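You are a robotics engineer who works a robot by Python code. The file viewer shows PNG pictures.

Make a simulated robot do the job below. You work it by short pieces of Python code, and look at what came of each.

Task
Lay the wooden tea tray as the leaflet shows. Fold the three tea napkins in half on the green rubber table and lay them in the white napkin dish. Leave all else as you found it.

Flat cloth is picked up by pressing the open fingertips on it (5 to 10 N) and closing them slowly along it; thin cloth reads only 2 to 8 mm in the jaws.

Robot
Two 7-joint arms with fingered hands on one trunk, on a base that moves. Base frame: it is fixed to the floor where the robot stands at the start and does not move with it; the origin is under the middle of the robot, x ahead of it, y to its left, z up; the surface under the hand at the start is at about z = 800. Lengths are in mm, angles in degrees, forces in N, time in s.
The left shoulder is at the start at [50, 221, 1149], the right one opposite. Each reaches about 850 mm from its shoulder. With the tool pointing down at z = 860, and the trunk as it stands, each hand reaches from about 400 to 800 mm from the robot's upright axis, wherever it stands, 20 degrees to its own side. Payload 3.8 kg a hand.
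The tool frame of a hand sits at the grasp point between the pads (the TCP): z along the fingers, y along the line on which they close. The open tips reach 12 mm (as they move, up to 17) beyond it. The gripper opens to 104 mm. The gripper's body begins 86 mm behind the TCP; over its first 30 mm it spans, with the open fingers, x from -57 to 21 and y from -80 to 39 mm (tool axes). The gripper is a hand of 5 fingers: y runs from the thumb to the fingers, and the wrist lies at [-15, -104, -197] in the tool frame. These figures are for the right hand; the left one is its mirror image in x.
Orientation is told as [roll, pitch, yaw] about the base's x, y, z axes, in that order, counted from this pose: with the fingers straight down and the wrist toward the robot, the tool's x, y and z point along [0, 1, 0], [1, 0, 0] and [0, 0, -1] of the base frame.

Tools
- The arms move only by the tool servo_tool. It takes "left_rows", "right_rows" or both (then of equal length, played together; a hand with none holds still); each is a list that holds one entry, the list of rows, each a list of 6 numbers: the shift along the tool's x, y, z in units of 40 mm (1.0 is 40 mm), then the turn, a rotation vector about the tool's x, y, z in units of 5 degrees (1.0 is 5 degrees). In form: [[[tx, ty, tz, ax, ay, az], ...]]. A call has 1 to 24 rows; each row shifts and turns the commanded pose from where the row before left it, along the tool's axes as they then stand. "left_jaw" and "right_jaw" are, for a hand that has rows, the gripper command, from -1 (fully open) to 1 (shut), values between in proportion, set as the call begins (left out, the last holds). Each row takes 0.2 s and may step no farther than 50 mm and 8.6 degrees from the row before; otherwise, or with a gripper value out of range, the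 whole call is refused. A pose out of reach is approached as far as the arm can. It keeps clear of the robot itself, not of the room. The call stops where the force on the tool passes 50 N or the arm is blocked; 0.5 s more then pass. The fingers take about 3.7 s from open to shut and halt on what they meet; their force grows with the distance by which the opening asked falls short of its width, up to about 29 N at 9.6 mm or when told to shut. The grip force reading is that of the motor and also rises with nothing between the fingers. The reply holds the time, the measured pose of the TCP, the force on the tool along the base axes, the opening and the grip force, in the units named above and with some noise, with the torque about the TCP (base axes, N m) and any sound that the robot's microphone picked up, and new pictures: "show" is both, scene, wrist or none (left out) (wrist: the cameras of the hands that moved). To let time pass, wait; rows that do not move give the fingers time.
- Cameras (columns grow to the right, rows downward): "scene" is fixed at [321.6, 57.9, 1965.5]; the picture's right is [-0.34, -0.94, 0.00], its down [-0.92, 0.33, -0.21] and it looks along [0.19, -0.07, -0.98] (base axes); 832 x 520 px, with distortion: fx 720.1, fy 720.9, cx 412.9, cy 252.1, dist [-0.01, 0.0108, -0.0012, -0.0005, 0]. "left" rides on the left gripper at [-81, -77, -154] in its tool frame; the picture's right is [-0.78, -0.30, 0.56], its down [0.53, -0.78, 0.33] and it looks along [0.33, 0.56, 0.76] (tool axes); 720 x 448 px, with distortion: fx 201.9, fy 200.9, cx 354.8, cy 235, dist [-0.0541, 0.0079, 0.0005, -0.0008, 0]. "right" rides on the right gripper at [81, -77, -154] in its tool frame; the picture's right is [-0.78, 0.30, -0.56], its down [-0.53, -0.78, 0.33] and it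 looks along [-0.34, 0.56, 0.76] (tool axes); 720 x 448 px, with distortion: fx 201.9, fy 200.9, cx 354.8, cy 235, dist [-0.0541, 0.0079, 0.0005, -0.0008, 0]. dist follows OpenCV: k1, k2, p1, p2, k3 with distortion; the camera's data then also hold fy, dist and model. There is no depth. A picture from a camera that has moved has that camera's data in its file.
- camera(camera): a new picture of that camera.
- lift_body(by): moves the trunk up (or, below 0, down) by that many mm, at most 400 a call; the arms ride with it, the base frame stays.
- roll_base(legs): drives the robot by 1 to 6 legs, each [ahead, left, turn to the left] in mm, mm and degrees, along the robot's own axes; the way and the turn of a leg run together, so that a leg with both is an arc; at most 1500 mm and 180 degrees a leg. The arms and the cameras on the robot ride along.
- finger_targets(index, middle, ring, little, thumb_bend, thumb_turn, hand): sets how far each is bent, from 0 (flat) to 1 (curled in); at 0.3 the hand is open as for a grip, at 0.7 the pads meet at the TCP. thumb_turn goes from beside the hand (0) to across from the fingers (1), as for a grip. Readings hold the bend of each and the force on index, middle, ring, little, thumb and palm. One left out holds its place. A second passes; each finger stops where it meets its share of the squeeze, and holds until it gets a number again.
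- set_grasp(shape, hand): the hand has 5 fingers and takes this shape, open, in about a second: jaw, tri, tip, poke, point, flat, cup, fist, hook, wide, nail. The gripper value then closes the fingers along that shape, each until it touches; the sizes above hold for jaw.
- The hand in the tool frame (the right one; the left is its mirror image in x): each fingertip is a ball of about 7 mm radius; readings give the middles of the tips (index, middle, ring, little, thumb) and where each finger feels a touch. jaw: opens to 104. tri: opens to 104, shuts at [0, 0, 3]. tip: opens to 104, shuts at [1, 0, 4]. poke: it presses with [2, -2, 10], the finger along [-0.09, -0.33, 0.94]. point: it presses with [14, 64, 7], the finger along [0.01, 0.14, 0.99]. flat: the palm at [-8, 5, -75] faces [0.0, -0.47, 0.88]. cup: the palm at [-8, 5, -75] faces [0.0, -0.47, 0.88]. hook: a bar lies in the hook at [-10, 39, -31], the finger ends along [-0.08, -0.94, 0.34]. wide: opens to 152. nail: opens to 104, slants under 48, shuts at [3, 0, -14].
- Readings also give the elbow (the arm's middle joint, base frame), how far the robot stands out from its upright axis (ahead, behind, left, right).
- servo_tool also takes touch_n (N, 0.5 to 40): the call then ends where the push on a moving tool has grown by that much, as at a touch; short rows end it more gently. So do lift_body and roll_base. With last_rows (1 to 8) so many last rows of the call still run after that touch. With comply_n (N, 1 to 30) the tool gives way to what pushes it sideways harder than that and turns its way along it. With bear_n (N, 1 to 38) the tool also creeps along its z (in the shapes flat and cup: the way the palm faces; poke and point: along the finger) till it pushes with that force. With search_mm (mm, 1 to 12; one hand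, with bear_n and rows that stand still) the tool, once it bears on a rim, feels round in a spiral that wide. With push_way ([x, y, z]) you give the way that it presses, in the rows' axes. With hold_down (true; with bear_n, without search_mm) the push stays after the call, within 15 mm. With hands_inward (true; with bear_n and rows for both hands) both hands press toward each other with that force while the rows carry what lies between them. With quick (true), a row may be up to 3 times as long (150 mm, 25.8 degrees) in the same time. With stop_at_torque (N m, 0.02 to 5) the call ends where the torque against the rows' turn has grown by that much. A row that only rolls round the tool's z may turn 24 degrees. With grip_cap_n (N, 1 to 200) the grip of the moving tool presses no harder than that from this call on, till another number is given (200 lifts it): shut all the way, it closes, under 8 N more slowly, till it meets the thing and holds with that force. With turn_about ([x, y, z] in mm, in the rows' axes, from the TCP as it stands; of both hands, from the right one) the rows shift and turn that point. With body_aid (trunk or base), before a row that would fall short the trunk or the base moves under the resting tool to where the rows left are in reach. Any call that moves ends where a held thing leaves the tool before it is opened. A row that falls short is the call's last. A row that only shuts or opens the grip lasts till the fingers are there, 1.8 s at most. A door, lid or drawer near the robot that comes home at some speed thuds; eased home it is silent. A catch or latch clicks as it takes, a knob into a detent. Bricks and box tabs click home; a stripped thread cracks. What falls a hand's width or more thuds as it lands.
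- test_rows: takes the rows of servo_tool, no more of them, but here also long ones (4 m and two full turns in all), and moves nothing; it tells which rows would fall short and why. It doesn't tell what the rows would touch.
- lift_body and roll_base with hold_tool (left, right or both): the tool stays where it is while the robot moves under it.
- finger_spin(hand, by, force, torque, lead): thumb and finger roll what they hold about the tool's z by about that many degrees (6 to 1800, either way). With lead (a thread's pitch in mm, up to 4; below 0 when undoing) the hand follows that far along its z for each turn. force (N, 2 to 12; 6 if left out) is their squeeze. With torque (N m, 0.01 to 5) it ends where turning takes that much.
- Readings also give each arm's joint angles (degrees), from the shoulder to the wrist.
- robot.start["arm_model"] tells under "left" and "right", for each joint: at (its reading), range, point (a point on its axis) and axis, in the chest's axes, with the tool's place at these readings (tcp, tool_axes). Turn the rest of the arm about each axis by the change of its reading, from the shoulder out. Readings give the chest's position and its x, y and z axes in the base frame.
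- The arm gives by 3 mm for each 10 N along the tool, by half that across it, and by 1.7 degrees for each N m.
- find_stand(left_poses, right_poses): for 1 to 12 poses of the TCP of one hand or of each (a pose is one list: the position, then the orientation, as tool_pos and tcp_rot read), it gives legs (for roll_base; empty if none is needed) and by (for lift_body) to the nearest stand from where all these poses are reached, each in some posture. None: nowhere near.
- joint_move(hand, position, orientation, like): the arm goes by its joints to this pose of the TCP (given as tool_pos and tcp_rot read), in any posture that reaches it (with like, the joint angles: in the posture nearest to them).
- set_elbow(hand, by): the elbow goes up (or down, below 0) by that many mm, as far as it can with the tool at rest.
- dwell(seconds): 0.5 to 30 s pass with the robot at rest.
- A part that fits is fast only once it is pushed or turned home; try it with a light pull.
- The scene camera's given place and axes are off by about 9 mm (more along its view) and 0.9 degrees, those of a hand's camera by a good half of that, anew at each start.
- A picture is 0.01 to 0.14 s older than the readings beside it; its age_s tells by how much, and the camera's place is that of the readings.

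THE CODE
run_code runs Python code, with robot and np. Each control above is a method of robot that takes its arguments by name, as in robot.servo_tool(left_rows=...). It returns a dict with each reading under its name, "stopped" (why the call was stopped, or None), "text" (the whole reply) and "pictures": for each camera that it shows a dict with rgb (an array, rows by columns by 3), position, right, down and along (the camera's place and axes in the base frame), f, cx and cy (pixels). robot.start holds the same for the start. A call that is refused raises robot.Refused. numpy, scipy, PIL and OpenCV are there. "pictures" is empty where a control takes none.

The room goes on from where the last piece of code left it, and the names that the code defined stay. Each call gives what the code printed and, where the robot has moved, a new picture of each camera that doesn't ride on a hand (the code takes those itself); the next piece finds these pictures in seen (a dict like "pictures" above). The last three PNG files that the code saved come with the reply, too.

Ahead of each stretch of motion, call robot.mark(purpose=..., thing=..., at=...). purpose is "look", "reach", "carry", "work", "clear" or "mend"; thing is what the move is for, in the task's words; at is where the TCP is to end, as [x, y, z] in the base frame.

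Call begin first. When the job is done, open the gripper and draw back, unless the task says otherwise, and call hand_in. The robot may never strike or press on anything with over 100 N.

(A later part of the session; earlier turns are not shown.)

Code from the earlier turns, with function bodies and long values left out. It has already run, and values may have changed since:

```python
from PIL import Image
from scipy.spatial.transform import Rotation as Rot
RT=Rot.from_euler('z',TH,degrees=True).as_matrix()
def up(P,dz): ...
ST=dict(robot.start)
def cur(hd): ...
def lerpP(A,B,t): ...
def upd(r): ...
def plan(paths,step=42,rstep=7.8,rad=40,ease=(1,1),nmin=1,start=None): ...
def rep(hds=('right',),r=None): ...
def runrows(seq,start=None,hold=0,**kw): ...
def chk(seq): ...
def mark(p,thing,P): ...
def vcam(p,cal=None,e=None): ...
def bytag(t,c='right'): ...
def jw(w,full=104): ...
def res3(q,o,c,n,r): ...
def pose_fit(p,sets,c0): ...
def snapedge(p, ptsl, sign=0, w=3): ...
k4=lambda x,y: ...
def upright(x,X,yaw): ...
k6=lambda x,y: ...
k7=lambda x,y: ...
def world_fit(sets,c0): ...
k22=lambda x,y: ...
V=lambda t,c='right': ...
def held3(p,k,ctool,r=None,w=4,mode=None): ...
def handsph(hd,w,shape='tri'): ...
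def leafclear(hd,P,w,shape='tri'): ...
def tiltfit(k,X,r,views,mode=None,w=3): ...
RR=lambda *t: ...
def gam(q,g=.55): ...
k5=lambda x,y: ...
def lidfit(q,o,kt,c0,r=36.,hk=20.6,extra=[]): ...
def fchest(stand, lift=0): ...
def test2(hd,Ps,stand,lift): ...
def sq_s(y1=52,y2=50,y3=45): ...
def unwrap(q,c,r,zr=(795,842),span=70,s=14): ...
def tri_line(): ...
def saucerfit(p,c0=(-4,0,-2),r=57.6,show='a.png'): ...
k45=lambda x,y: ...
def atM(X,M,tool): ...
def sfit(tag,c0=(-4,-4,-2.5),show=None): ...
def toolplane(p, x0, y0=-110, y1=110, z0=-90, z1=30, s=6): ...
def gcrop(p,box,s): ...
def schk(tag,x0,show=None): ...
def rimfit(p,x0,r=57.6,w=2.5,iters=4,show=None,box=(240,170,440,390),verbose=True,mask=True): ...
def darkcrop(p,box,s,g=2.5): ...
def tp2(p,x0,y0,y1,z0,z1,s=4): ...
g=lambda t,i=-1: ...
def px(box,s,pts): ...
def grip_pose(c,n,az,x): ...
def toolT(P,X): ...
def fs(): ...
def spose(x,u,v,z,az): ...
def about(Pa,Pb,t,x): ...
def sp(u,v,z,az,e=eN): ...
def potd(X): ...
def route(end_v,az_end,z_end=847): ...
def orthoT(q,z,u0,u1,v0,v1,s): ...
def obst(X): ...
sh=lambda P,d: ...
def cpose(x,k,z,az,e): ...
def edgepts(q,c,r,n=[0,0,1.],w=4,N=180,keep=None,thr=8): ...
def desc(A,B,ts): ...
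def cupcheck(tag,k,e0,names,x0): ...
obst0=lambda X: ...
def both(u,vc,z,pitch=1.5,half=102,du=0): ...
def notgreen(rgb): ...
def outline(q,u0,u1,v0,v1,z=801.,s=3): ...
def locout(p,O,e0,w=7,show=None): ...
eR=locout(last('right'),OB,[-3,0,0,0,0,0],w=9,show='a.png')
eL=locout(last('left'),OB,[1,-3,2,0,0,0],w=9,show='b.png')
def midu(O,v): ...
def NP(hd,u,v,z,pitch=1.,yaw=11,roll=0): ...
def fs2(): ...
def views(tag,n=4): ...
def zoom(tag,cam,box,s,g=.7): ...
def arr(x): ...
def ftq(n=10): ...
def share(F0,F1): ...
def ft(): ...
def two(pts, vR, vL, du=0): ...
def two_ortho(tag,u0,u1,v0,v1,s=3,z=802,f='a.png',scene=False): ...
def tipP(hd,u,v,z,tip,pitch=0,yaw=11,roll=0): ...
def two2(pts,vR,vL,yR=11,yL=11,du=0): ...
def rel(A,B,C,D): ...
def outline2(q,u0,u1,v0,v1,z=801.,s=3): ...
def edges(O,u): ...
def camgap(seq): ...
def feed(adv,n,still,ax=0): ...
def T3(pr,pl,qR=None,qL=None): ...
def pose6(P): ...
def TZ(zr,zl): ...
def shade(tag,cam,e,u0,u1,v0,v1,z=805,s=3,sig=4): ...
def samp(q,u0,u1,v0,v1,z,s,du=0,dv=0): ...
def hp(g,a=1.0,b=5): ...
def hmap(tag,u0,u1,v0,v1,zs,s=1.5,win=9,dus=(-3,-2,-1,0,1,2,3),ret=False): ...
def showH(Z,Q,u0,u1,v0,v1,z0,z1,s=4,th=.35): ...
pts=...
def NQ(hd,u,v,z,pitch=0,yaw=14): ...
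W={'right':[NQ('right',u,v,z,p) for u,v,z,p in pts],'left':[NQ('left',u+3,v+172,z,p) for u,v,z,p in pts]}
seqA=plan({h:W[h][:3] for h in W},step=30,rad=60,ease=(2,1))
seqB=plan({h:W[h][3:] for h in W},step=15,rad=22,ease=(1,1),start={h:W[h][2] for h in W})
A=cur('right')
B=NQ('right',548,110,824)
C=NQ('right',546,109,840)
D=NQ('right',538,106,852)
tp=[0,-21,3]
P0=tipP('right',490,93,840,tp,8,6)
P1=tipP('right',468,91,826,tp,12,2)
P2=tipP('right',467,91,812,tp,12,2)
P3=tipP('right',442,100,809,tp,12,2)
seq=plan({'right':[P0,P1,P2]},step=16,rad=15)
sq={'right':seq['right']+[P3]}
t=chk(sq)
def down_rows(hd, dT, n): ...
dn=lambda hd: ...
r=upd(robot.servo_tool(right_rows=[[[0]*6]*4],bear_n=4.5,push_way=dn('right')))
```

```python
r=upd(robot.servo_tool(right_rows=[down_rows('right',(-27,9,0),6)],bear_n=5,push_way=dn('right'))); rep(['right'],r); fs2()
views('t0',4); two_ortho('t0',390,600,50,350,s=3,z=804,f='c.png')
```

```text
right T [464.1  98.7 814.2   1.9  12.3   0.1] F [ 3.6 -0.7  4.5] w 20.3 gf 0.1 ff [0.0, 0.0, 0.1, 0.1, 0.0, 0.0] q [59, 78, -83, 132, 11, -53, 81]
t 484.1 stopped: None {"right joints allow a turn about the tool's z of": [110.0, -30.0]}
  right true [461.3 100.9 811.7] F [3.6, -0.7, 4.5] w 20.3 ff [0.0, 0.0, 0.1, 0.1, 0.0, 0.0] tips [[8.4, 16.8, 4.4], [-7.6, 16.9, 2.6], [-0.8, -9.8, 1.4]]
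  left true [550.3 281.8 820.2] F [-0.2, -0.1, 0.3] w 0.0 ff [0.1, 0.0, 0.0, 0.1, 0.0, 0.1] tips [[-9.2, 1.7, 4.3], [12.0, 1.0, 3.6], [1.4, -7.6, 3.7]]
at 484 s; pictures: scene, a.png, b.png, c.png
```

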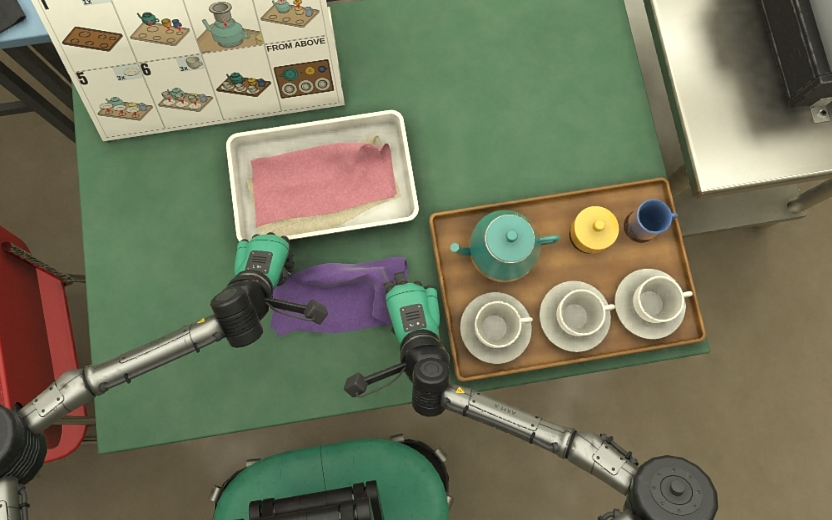

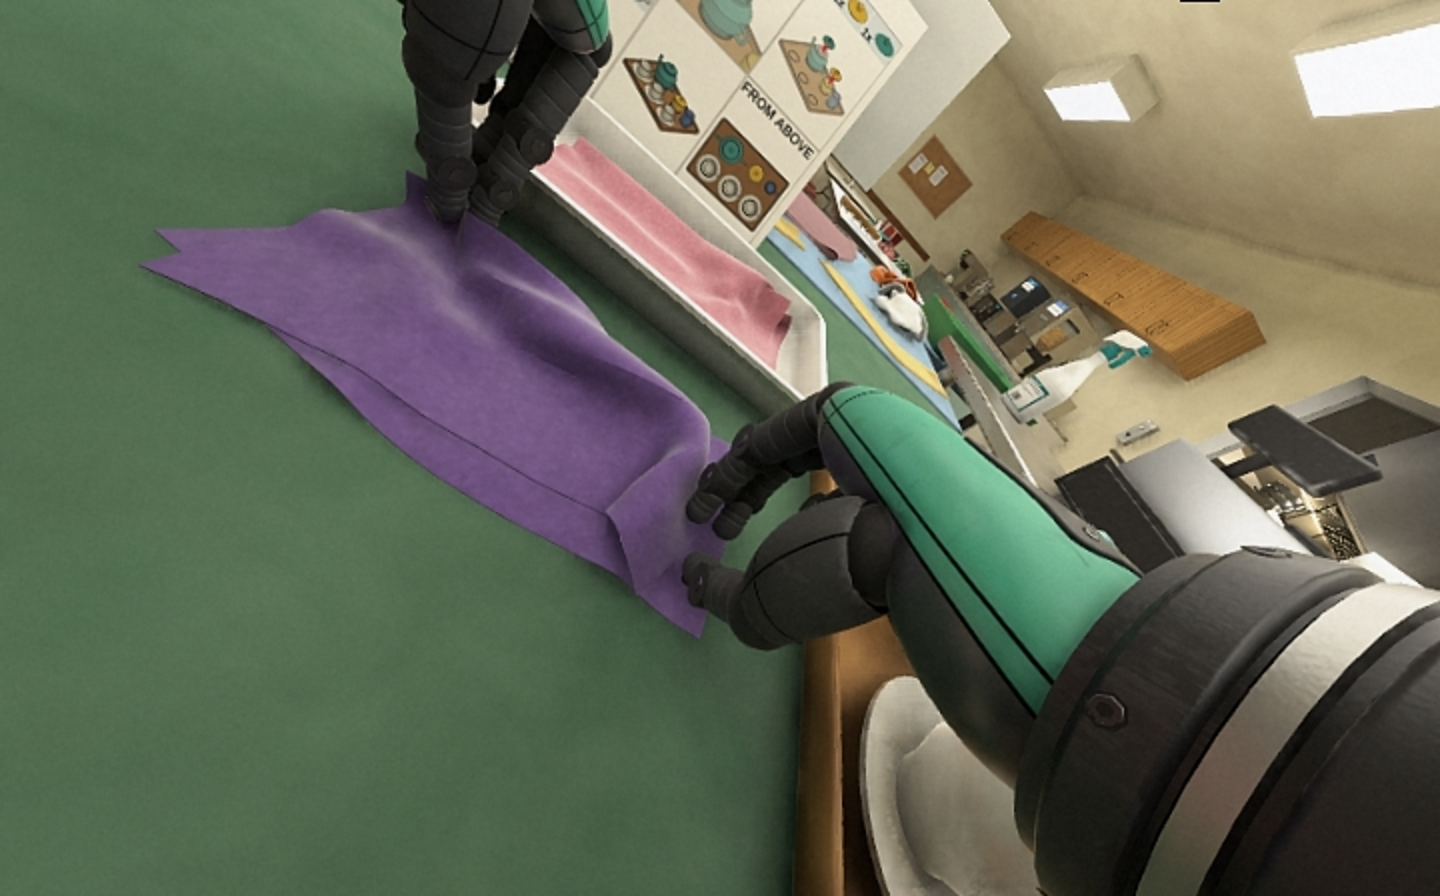

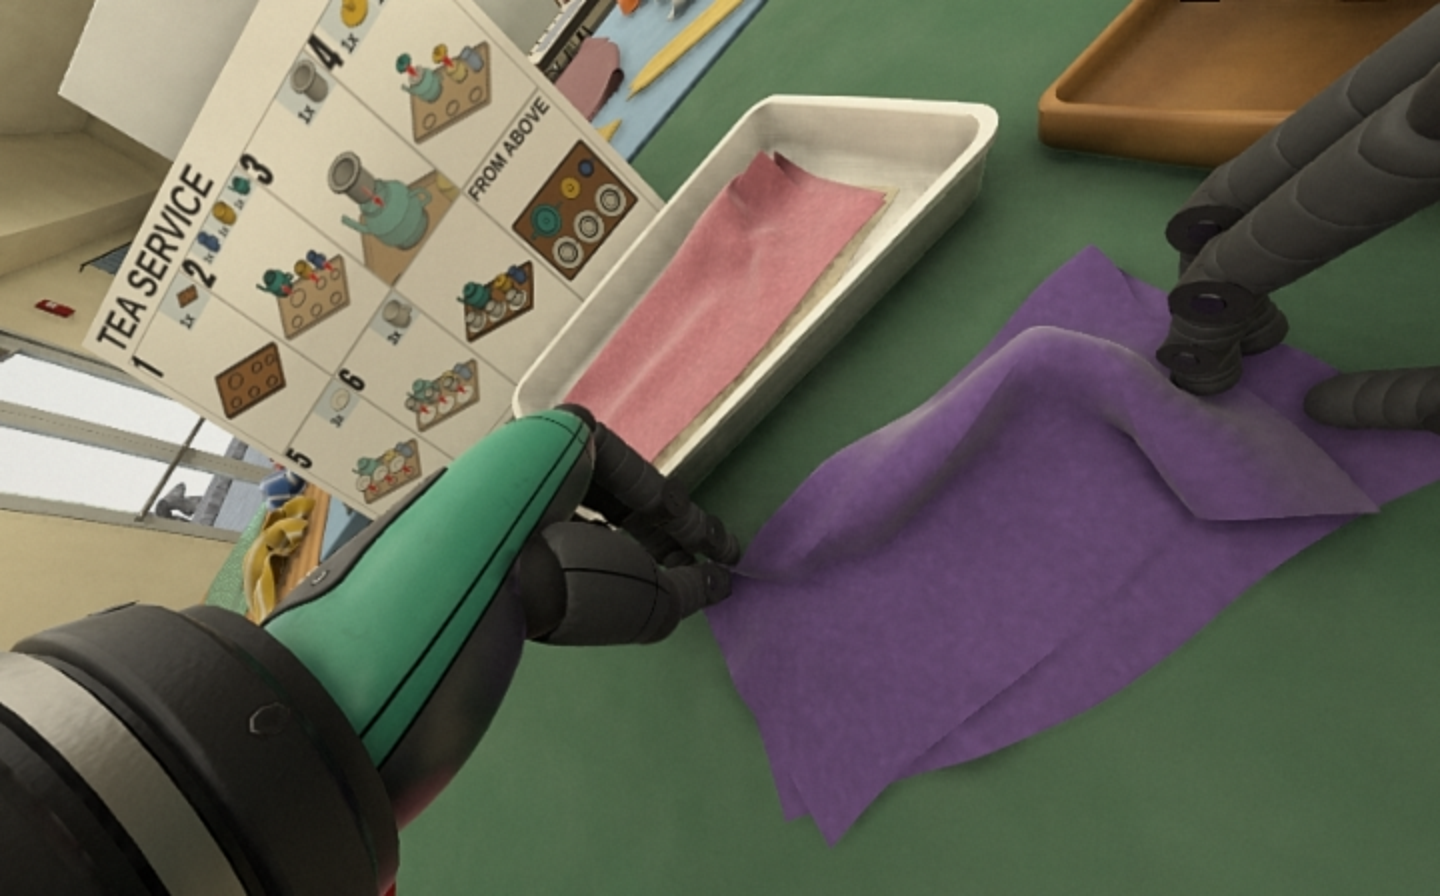

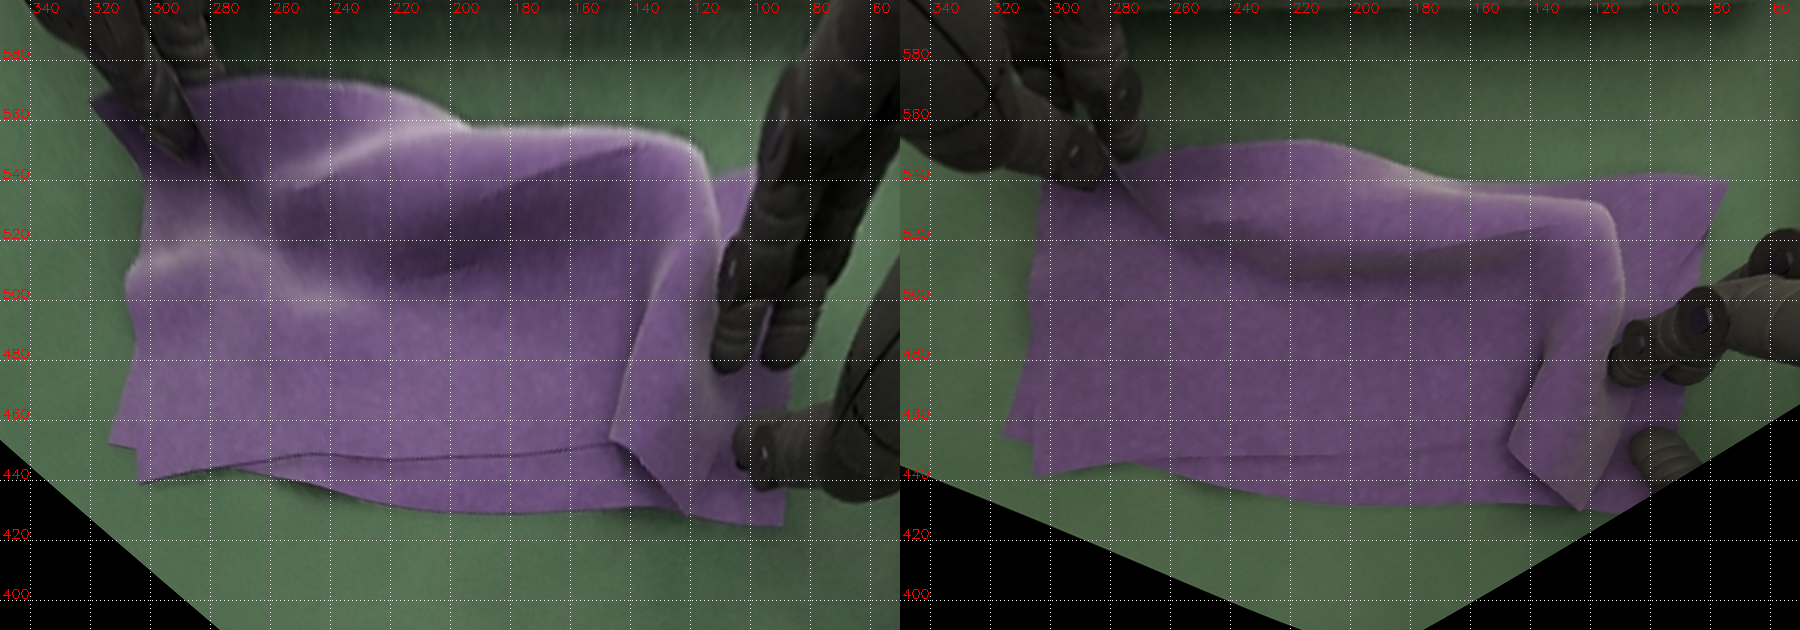

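```python
tp=[0,-21,3]
A=cur('right')
P0=up(A,12); P1=tipP('right',455,118,828,tp,12,2); P2=tipP('right',456,127,824,tp,12,2); P3=tipP('right',456,127,815,tp,12,2); P4=tipP('right',438,84,811,tp,12,2)
seq=plan({'right':[P0,P1,P2,P3]},step=11,rad=10)
sq={'right':seq['right']+[P4]}
print(camgap({'right':sq['right'],'left':[cur('left')]*len(sq['right'])})); t=chk(sq); print(t); assert 'would fall short' not in t
mark('mend','purple tea napkin',P4)
r=runrows(seq,right_jaw=jw(29))
r=upd(robot.servo_tool(right_rows=[[[0]*6]*4],bear_n=4,push_way=dn('right'))); rep(['right'],r); fs2()
views('t1',3); two_ortho('t1',390,600,50,350,s=3,z=804,f='c.png')
```

```text
[118, 115, 107, 99, 93, 93, 94, 126]
every row is in reach
right T [477.3 126.  822.5   1.8  12.    0.2] F [0.6 0.4 0.1] w 28.5 gf 0.1 ff [0.0, 0.0, 0.0, 0.0, 0.0, 0.0] q [60, 72, -82, 130, 14, -58, 79]
t 486.1 stopped: None {"right joints allow a turn about the tool's z of": [100.0, -40.0]}
right T [477.  126.1 818.2   1.9  12.    0.2] F [-0.5  0.4  4.9] w 28.9 gf 0.0 ff [0.1, 0.1, 0.1, 0.0, 0.2, 0.0] q [60, 72, -82, 130, 13, -58, 80]
t 487.5 stopped: None {'left_mean force': [-0.08, 0.11, 0.35], 'right_mean force': [0.18, 0.44, 1.89], 'right_touch': [None, None, None, None, [2.8, -25.3, 12.1]], "right joints allow a turn about the tool's z of": [100.0, -40.0]}
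  right true [474.2 128.3 815.7] F [-0.5, 0.4, 4.9] w 28.9 ff [0.1, 0.1, 0.1, 0.0, 0.2, 0.0] tips [[9.0, 22.6, 3.8], [-8.4, 20.8, 3.7], [-1.2, -22.3, 3.2]]
  left true [550.  281.8 820.4] F [-0.1, 0.2, 0.1] w 0.0 ff [0.1, 0.0, 0.0, 0.0, 0.0, 0.1] tips [[-9.2, 1.7, 4.3], [12.0, 1.0, 3.6], [1.4, -7.6, 3.7]]
at 487 s; pictures: scene, a.png, b.png, c.png
```

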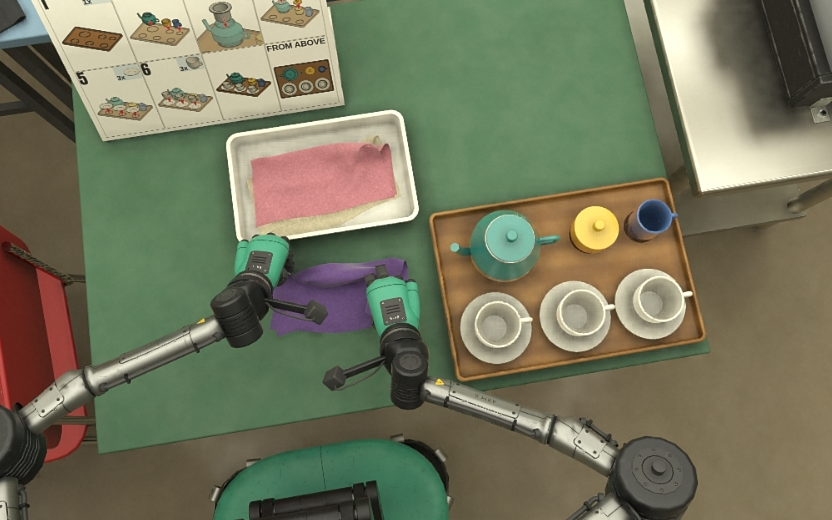

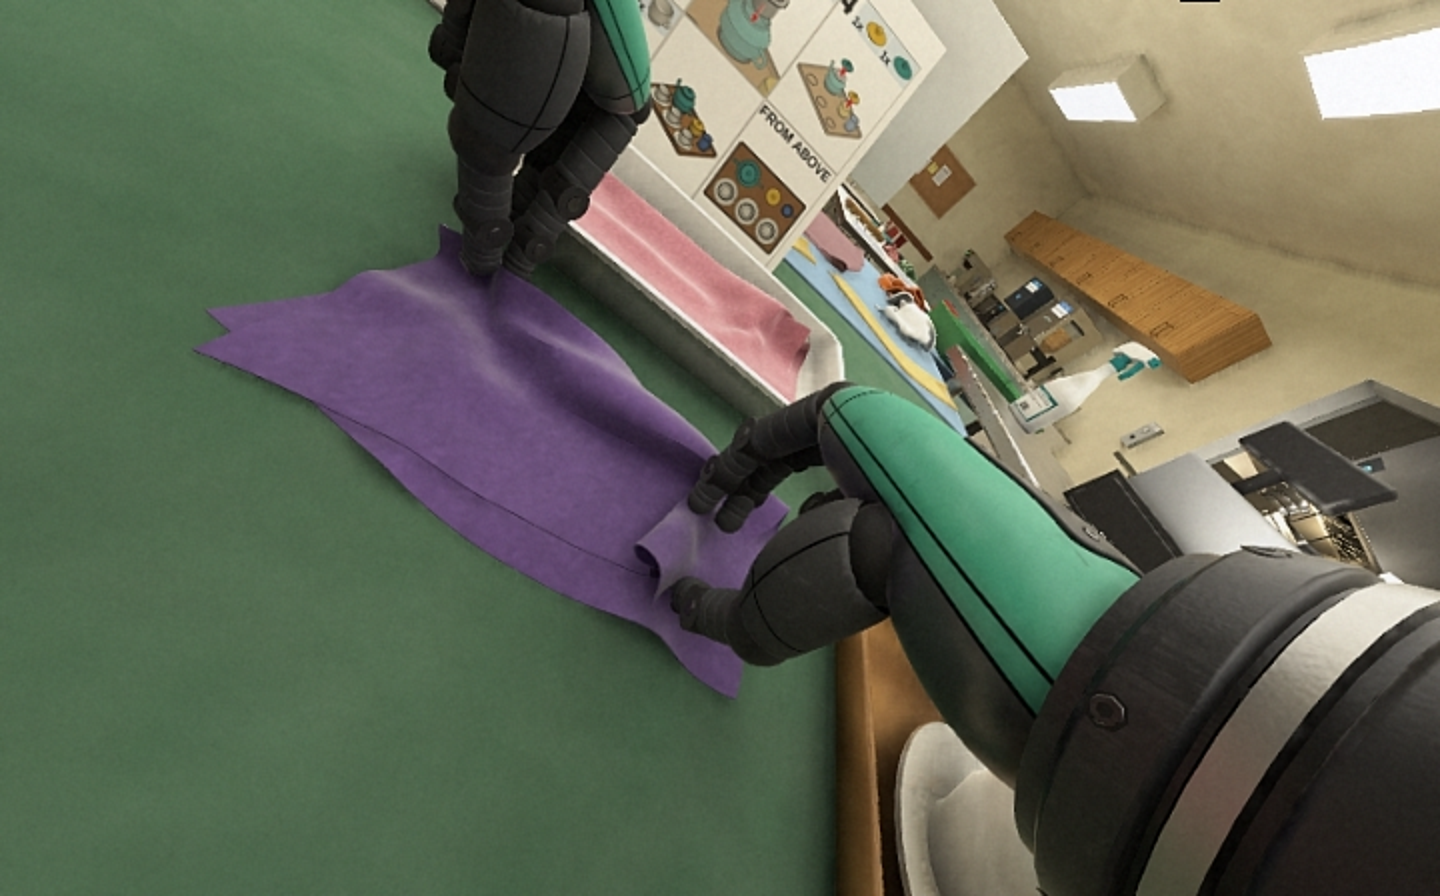

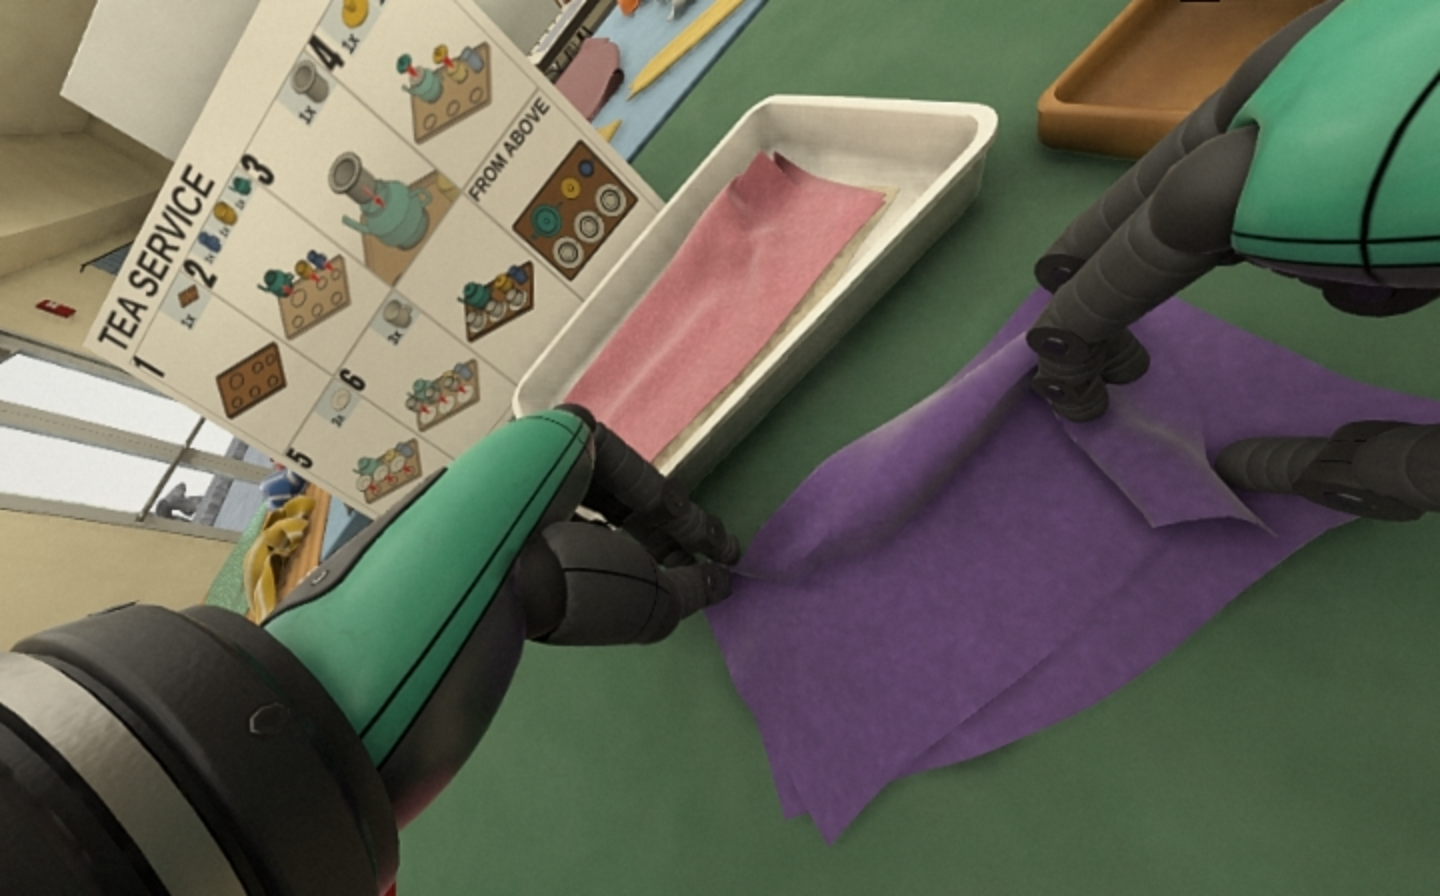

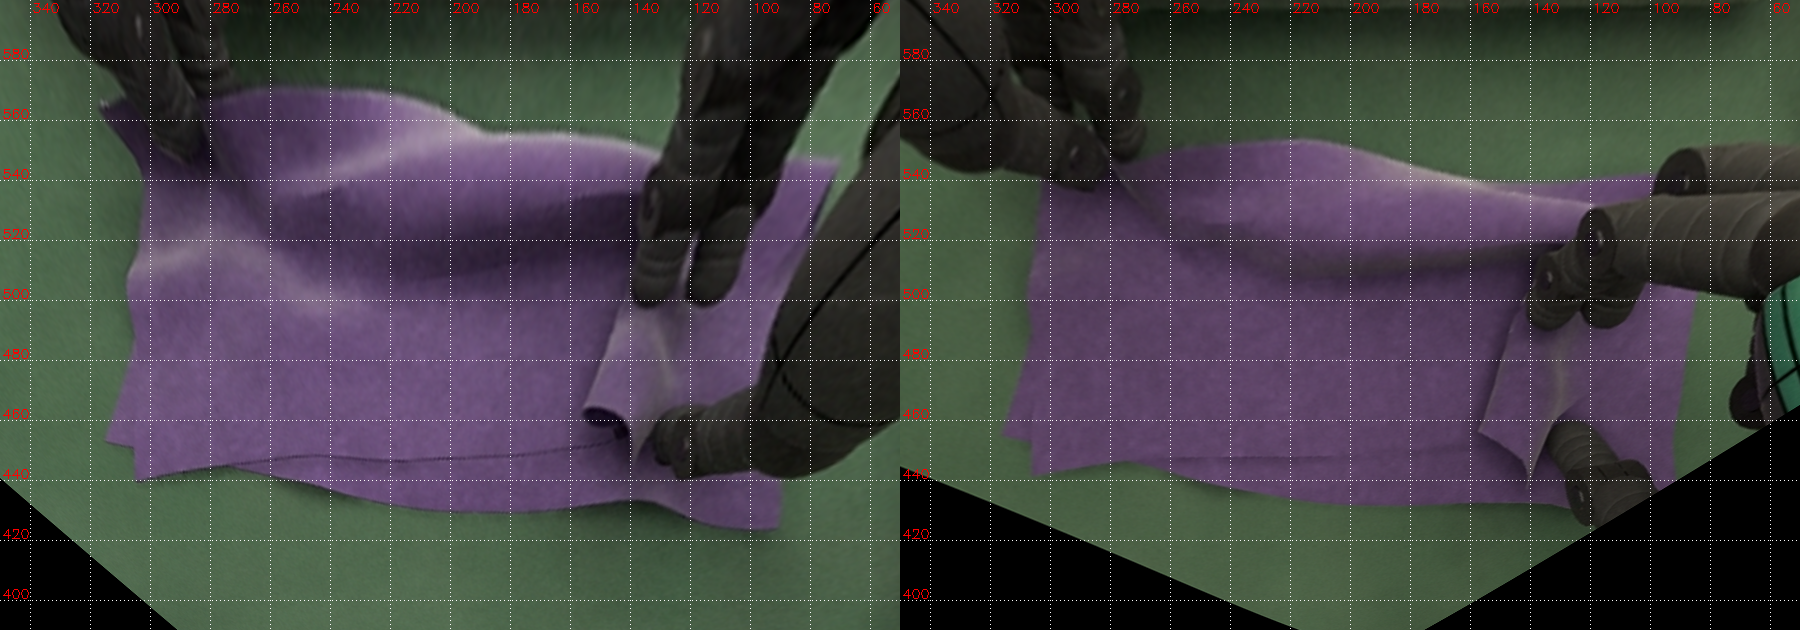

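```python
a=zoom('t1','right',(300,230,400,350),8,.6); b=zoom('t1','left',(530,170,680,290),8,.6)
Image.fromarray(np.hstack([a,b])).save('a.png')
qR=vcam(bytag('t1','right'),None,eR); qL=vcam(bytag('t1','left'),None,eL)
T3((635,546),(1153,528),qR,qL); T3((655,600),(1277,535),qR,qL); T3((195,350),(833,845),qR,qL); T3((207,311),(786,820),qR,qL)
```

```text
[456.4 159.5 812.6] [array([-1.4, -0.4]), array([ 1.6, -1.6])]
[438.7 144.9 815.4] [array([-1.5, -0.4]), array([ 2.2, -1.6])]
[440.8 305.5 802.1] [array([0.5, 0.3]), array([-0.2,  0.3])]
[454.6 317.2 801.1] [array([-0.7, -0.4]), array([ 0.3, -0.4])]
at 487 s; pictures: a.png
```

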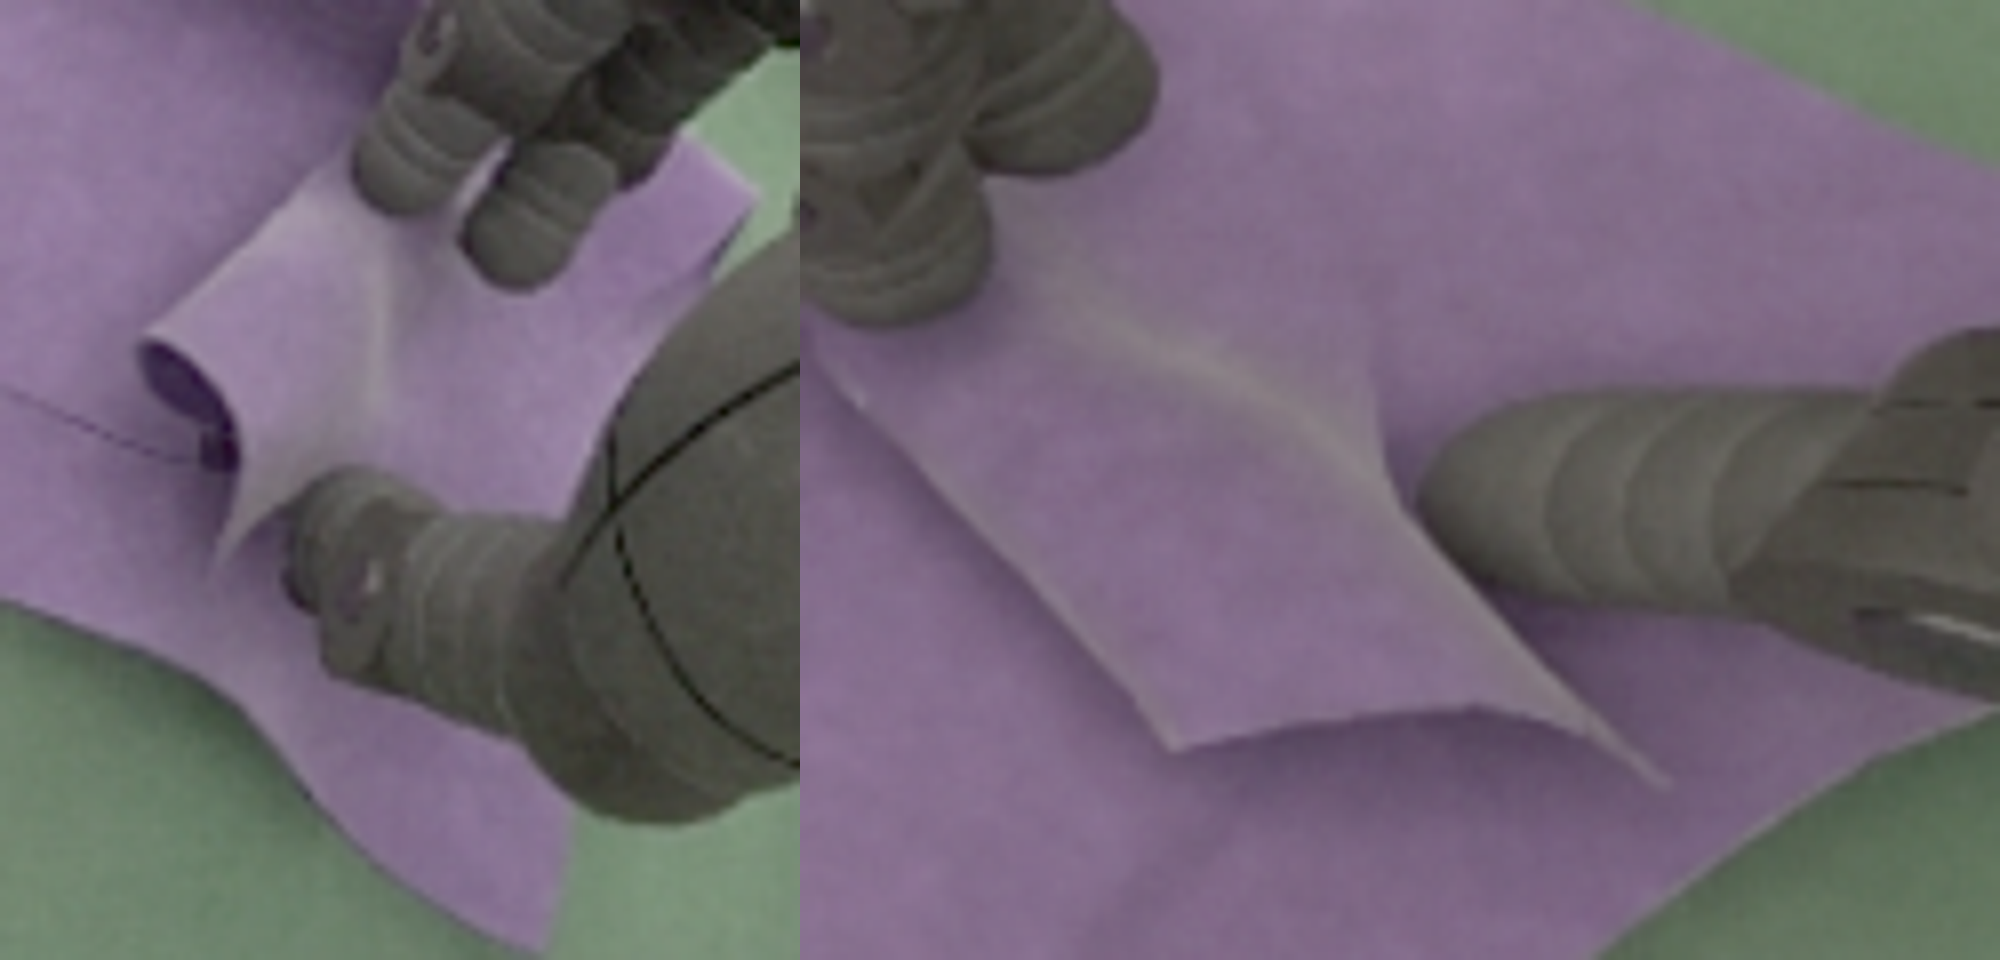

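```python
r=upd(robot.servo_tool(right_rows=[down_rows('right',(0,-7,0),2)],bear_n=4,push_way=dn('right')))
tp=[-1,-22,3]
seq=plan({'right':[tipP('right',452,118,822,tp,12,2),tipP('right',453,119,840,tp,12,2),tipP('right',456,130,843,tp,12,2)]},step=13,rad=8)
r=runrows(seq); fs2()
views('t2',3); two_ortho('t2',390,600,50,350,s=3,z=812,f='c.png')
```

```text
right T [479.9 127.3 851.9   1.9  11.8  -0.2] F [0.7 0.5 0. ] w 29.4 gf 0.1 ff [0.0, 0.0, 0.1, 0.0, 0.1, 0.1] q [63, 73, -79, 133, 19, -61, 76]
t 490.0 stopped: None {"right joints allow a turn about the tool's z of": [100.0, -230.0]}
  right true [477.1 129.5 849.4] F [0.7, 0.5, 0.0] w 29.4 ff [0.0, 0.0, 0.1, 0.0, 0.1, 0.1] tips [[9.5, 21.3, 4.2], [-8.4, 20.8, 3.7], [-0.6, -22.9, 3.3]]
  left true [550.4 281.7 820.2] F [-0.1, 0.0, 0.2] w 0.0 ff [0.1, 0.1, 0.0, 0.1, 0.1, 0.0] tips [[-9.2, 1.7, 4.3], [12.0, 1.0, 3.6], [1.4, -7.6, 3.7]]
at 490 s; pictures: scene, a.png, b.png, c.png
```

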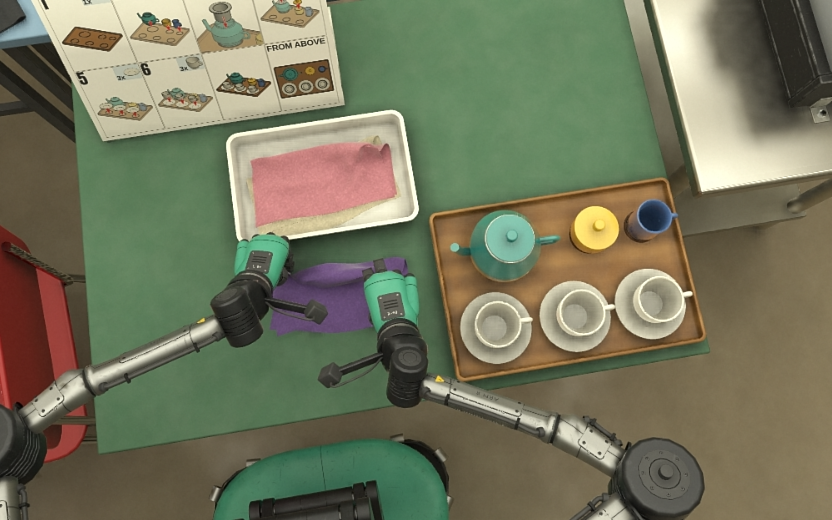

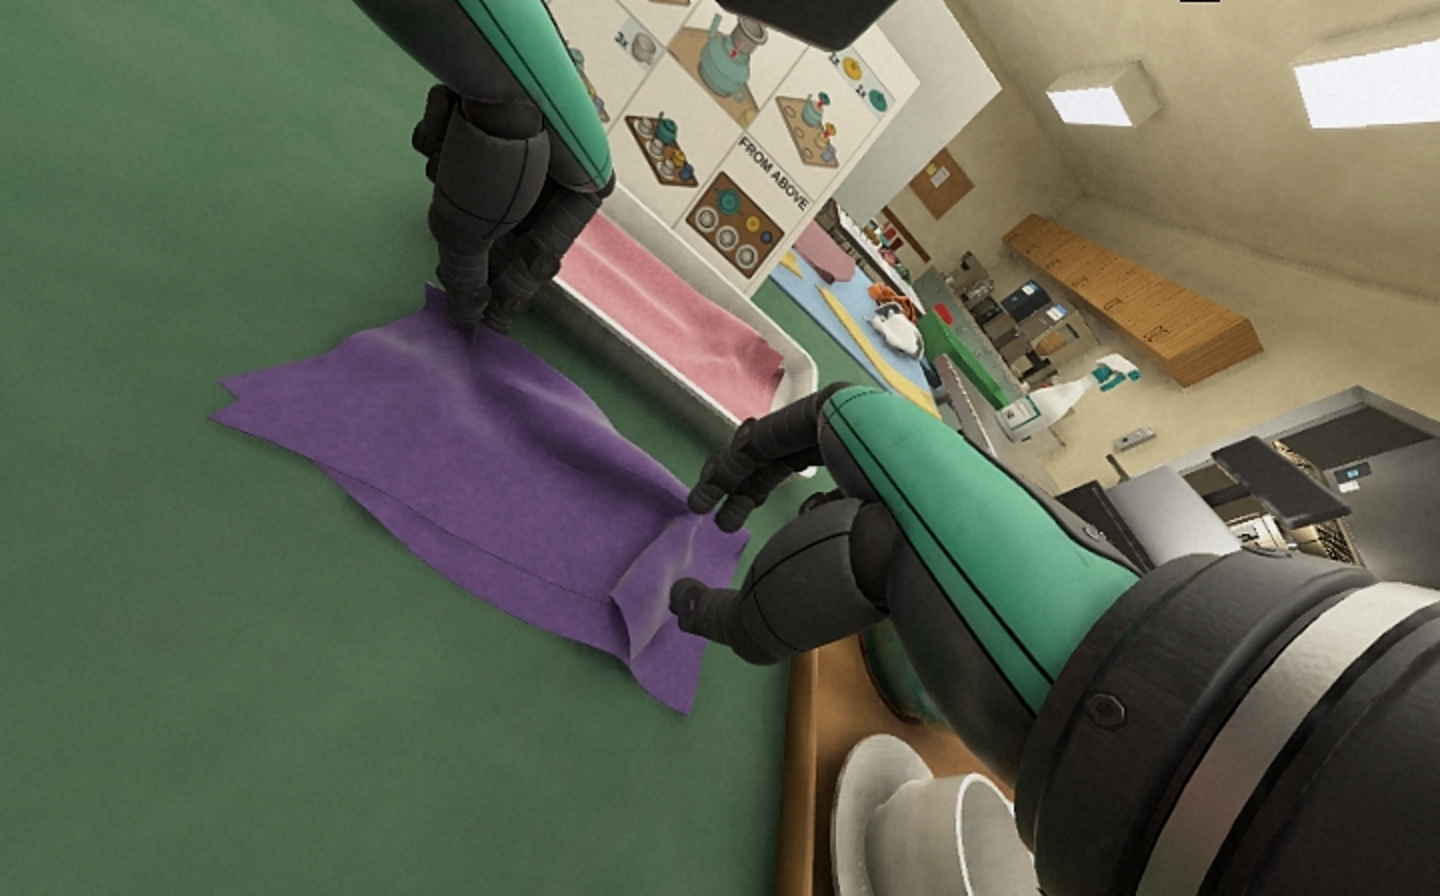

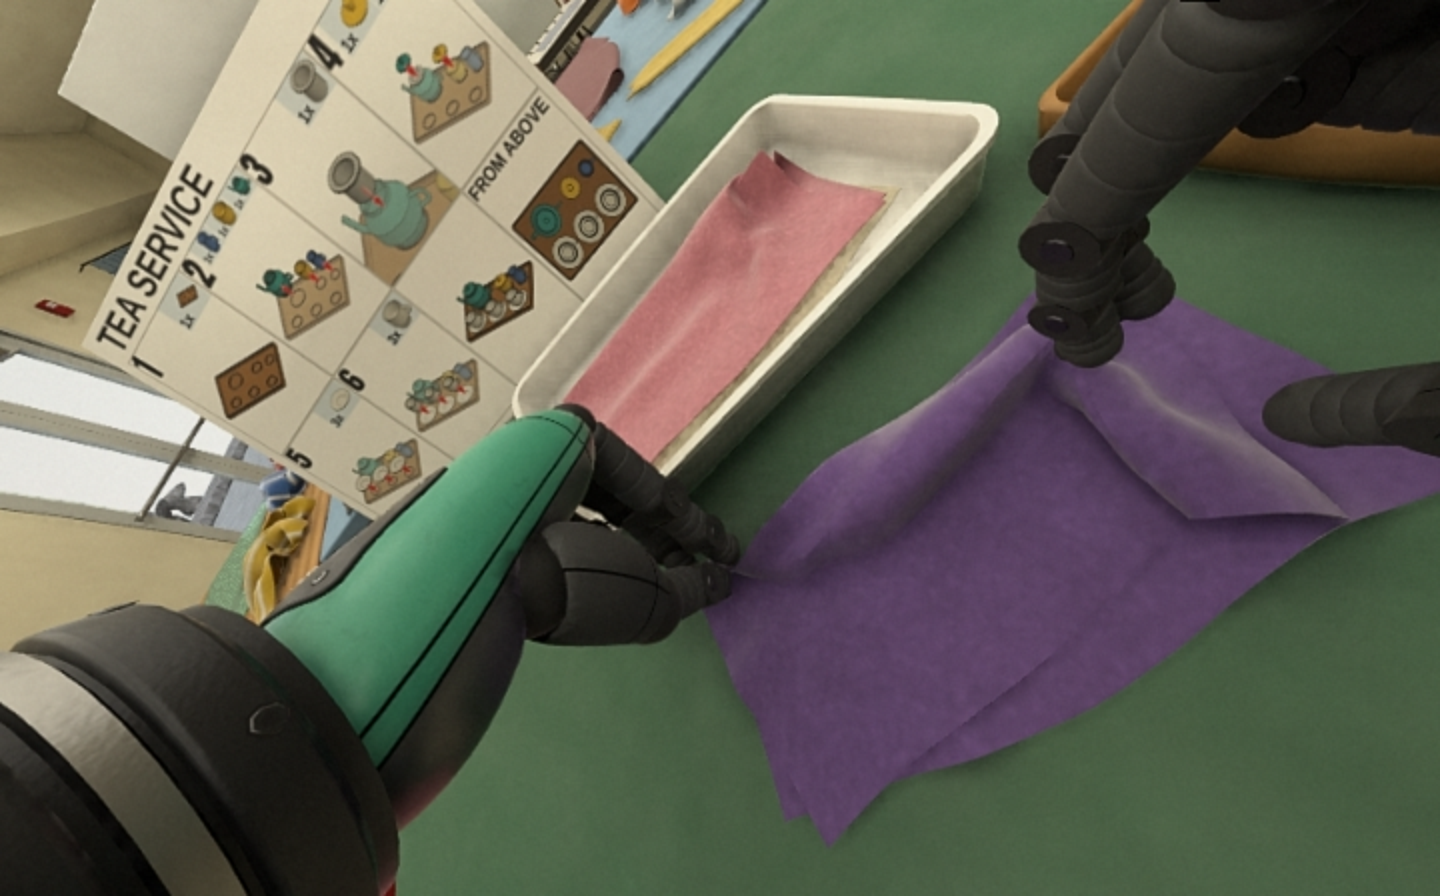

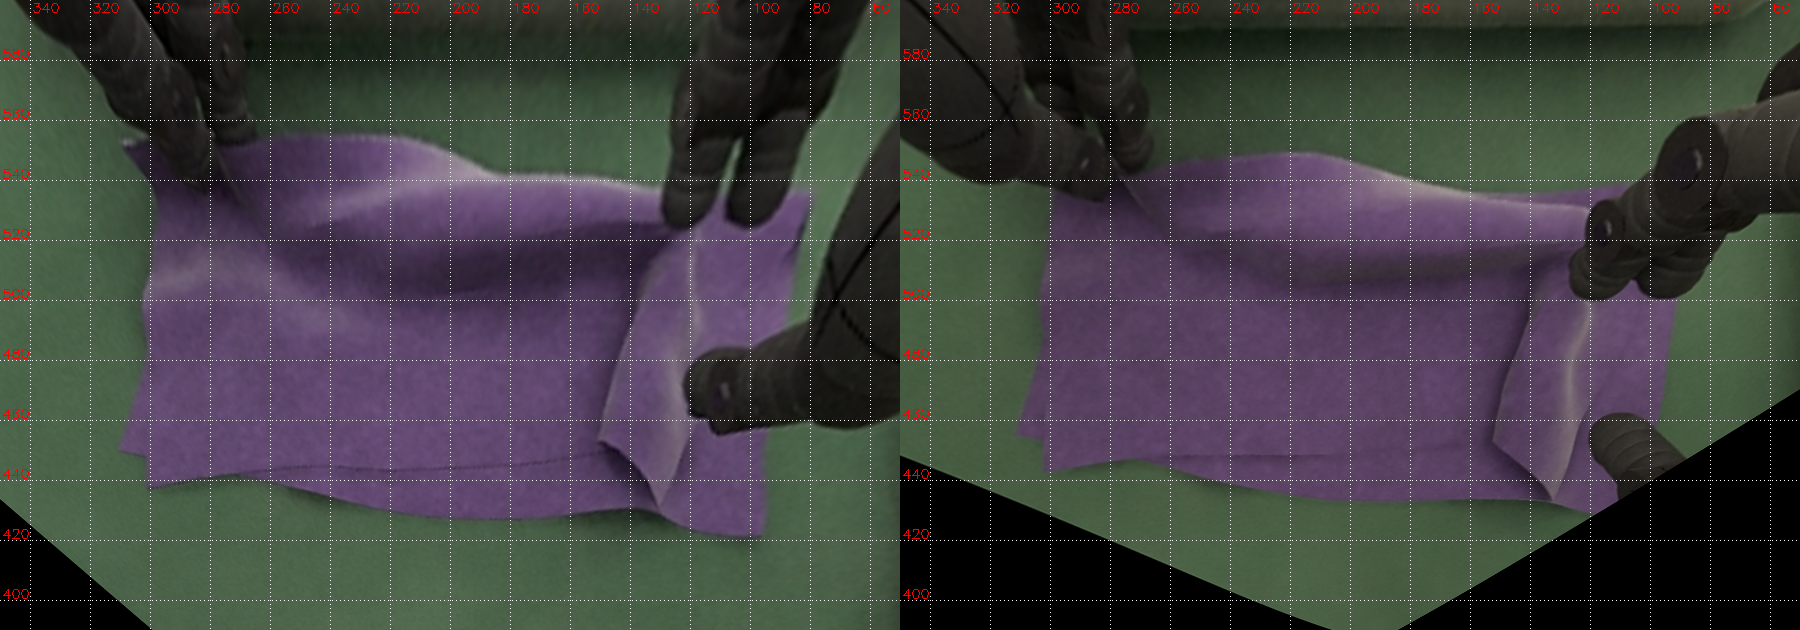

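```python
tp=[-0.6,-22.9,3.3]
mark('mend','purple tea napkin',tipP('right',444,90,812,tp,12,2))
seq=plan({'right':[tipP('right',463,138,836,tp,12,2),tipP('right',463,138,816,tp,12,2)]},step=10,rad=6)
print(camgap({'right':seq['right'],'left':[cur('left')]*len(seq['right'])}))
r=runrows(seq)
r=upd(robot.servo_tool(right_rows=[[[0]*6]*3],bear_n=4,push_way=dn('right'))); rep(['right'],r); fs2()
views('t3',3); two_ortho('t3',390,600,50,350,s=3,z=808,f='c.png')
```

```text
[89, 85, 82, 83, 83, 84]
right T [487.  137.3 825.6   1.9  11.8  -0.1] F [0.6 0.3 0. ] w 29.4 gf 0.1 ff [0.0, 0.0, 0.1, 0.1, 0.1, 0.0] q [60, 68, -80, 129, 15, -60, 78]
t 491.6 stopped: None {"right joints allow a turn about the tool's z of": [90.0, -40.0]}
right T [486.9 137.5 821.4   1.9  11.8  -0.2] F [0.8 0.3 0.1] w 29.4 gf 0.1 ff [0.0, 0.1, 0.1, 0.0, 0.0, 0.1] q [60, 68, -80, 129, 14, -60, 78]
t 492.5 stopped: None {'left_mean force': [-0.11, 0.1, 0.34], 'right_mean force': [0.65, 0.49, 0.06], "right joints allow a turn about the tool's z of": [90.0, -40.0]}
  right true [484.2 139.7 818.9] F [0.8, 0.3, 0.1] w 29.4 ff [0.0, 0.1, 0.1, 0.0, 0.0, 0.1] tips [[9.5, 21.3, 4.2], [-8.4, 20.8, 3.7], [-0.6, -22.9, 3.3]]
  left true [550.3 281.7 820.2] F [0.1, 0.0, 0.4] w 0.0 ff [0.1, 0.1, 0.0, 0.0, 0.0, 0.0] tips [[-9.2, 1.7, 4.3], [12.0, 1.0, 3.6], [1.4, -7.6, 3.7]]
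at 493 s; pictures: scene, a.png, b.png, c.png
```

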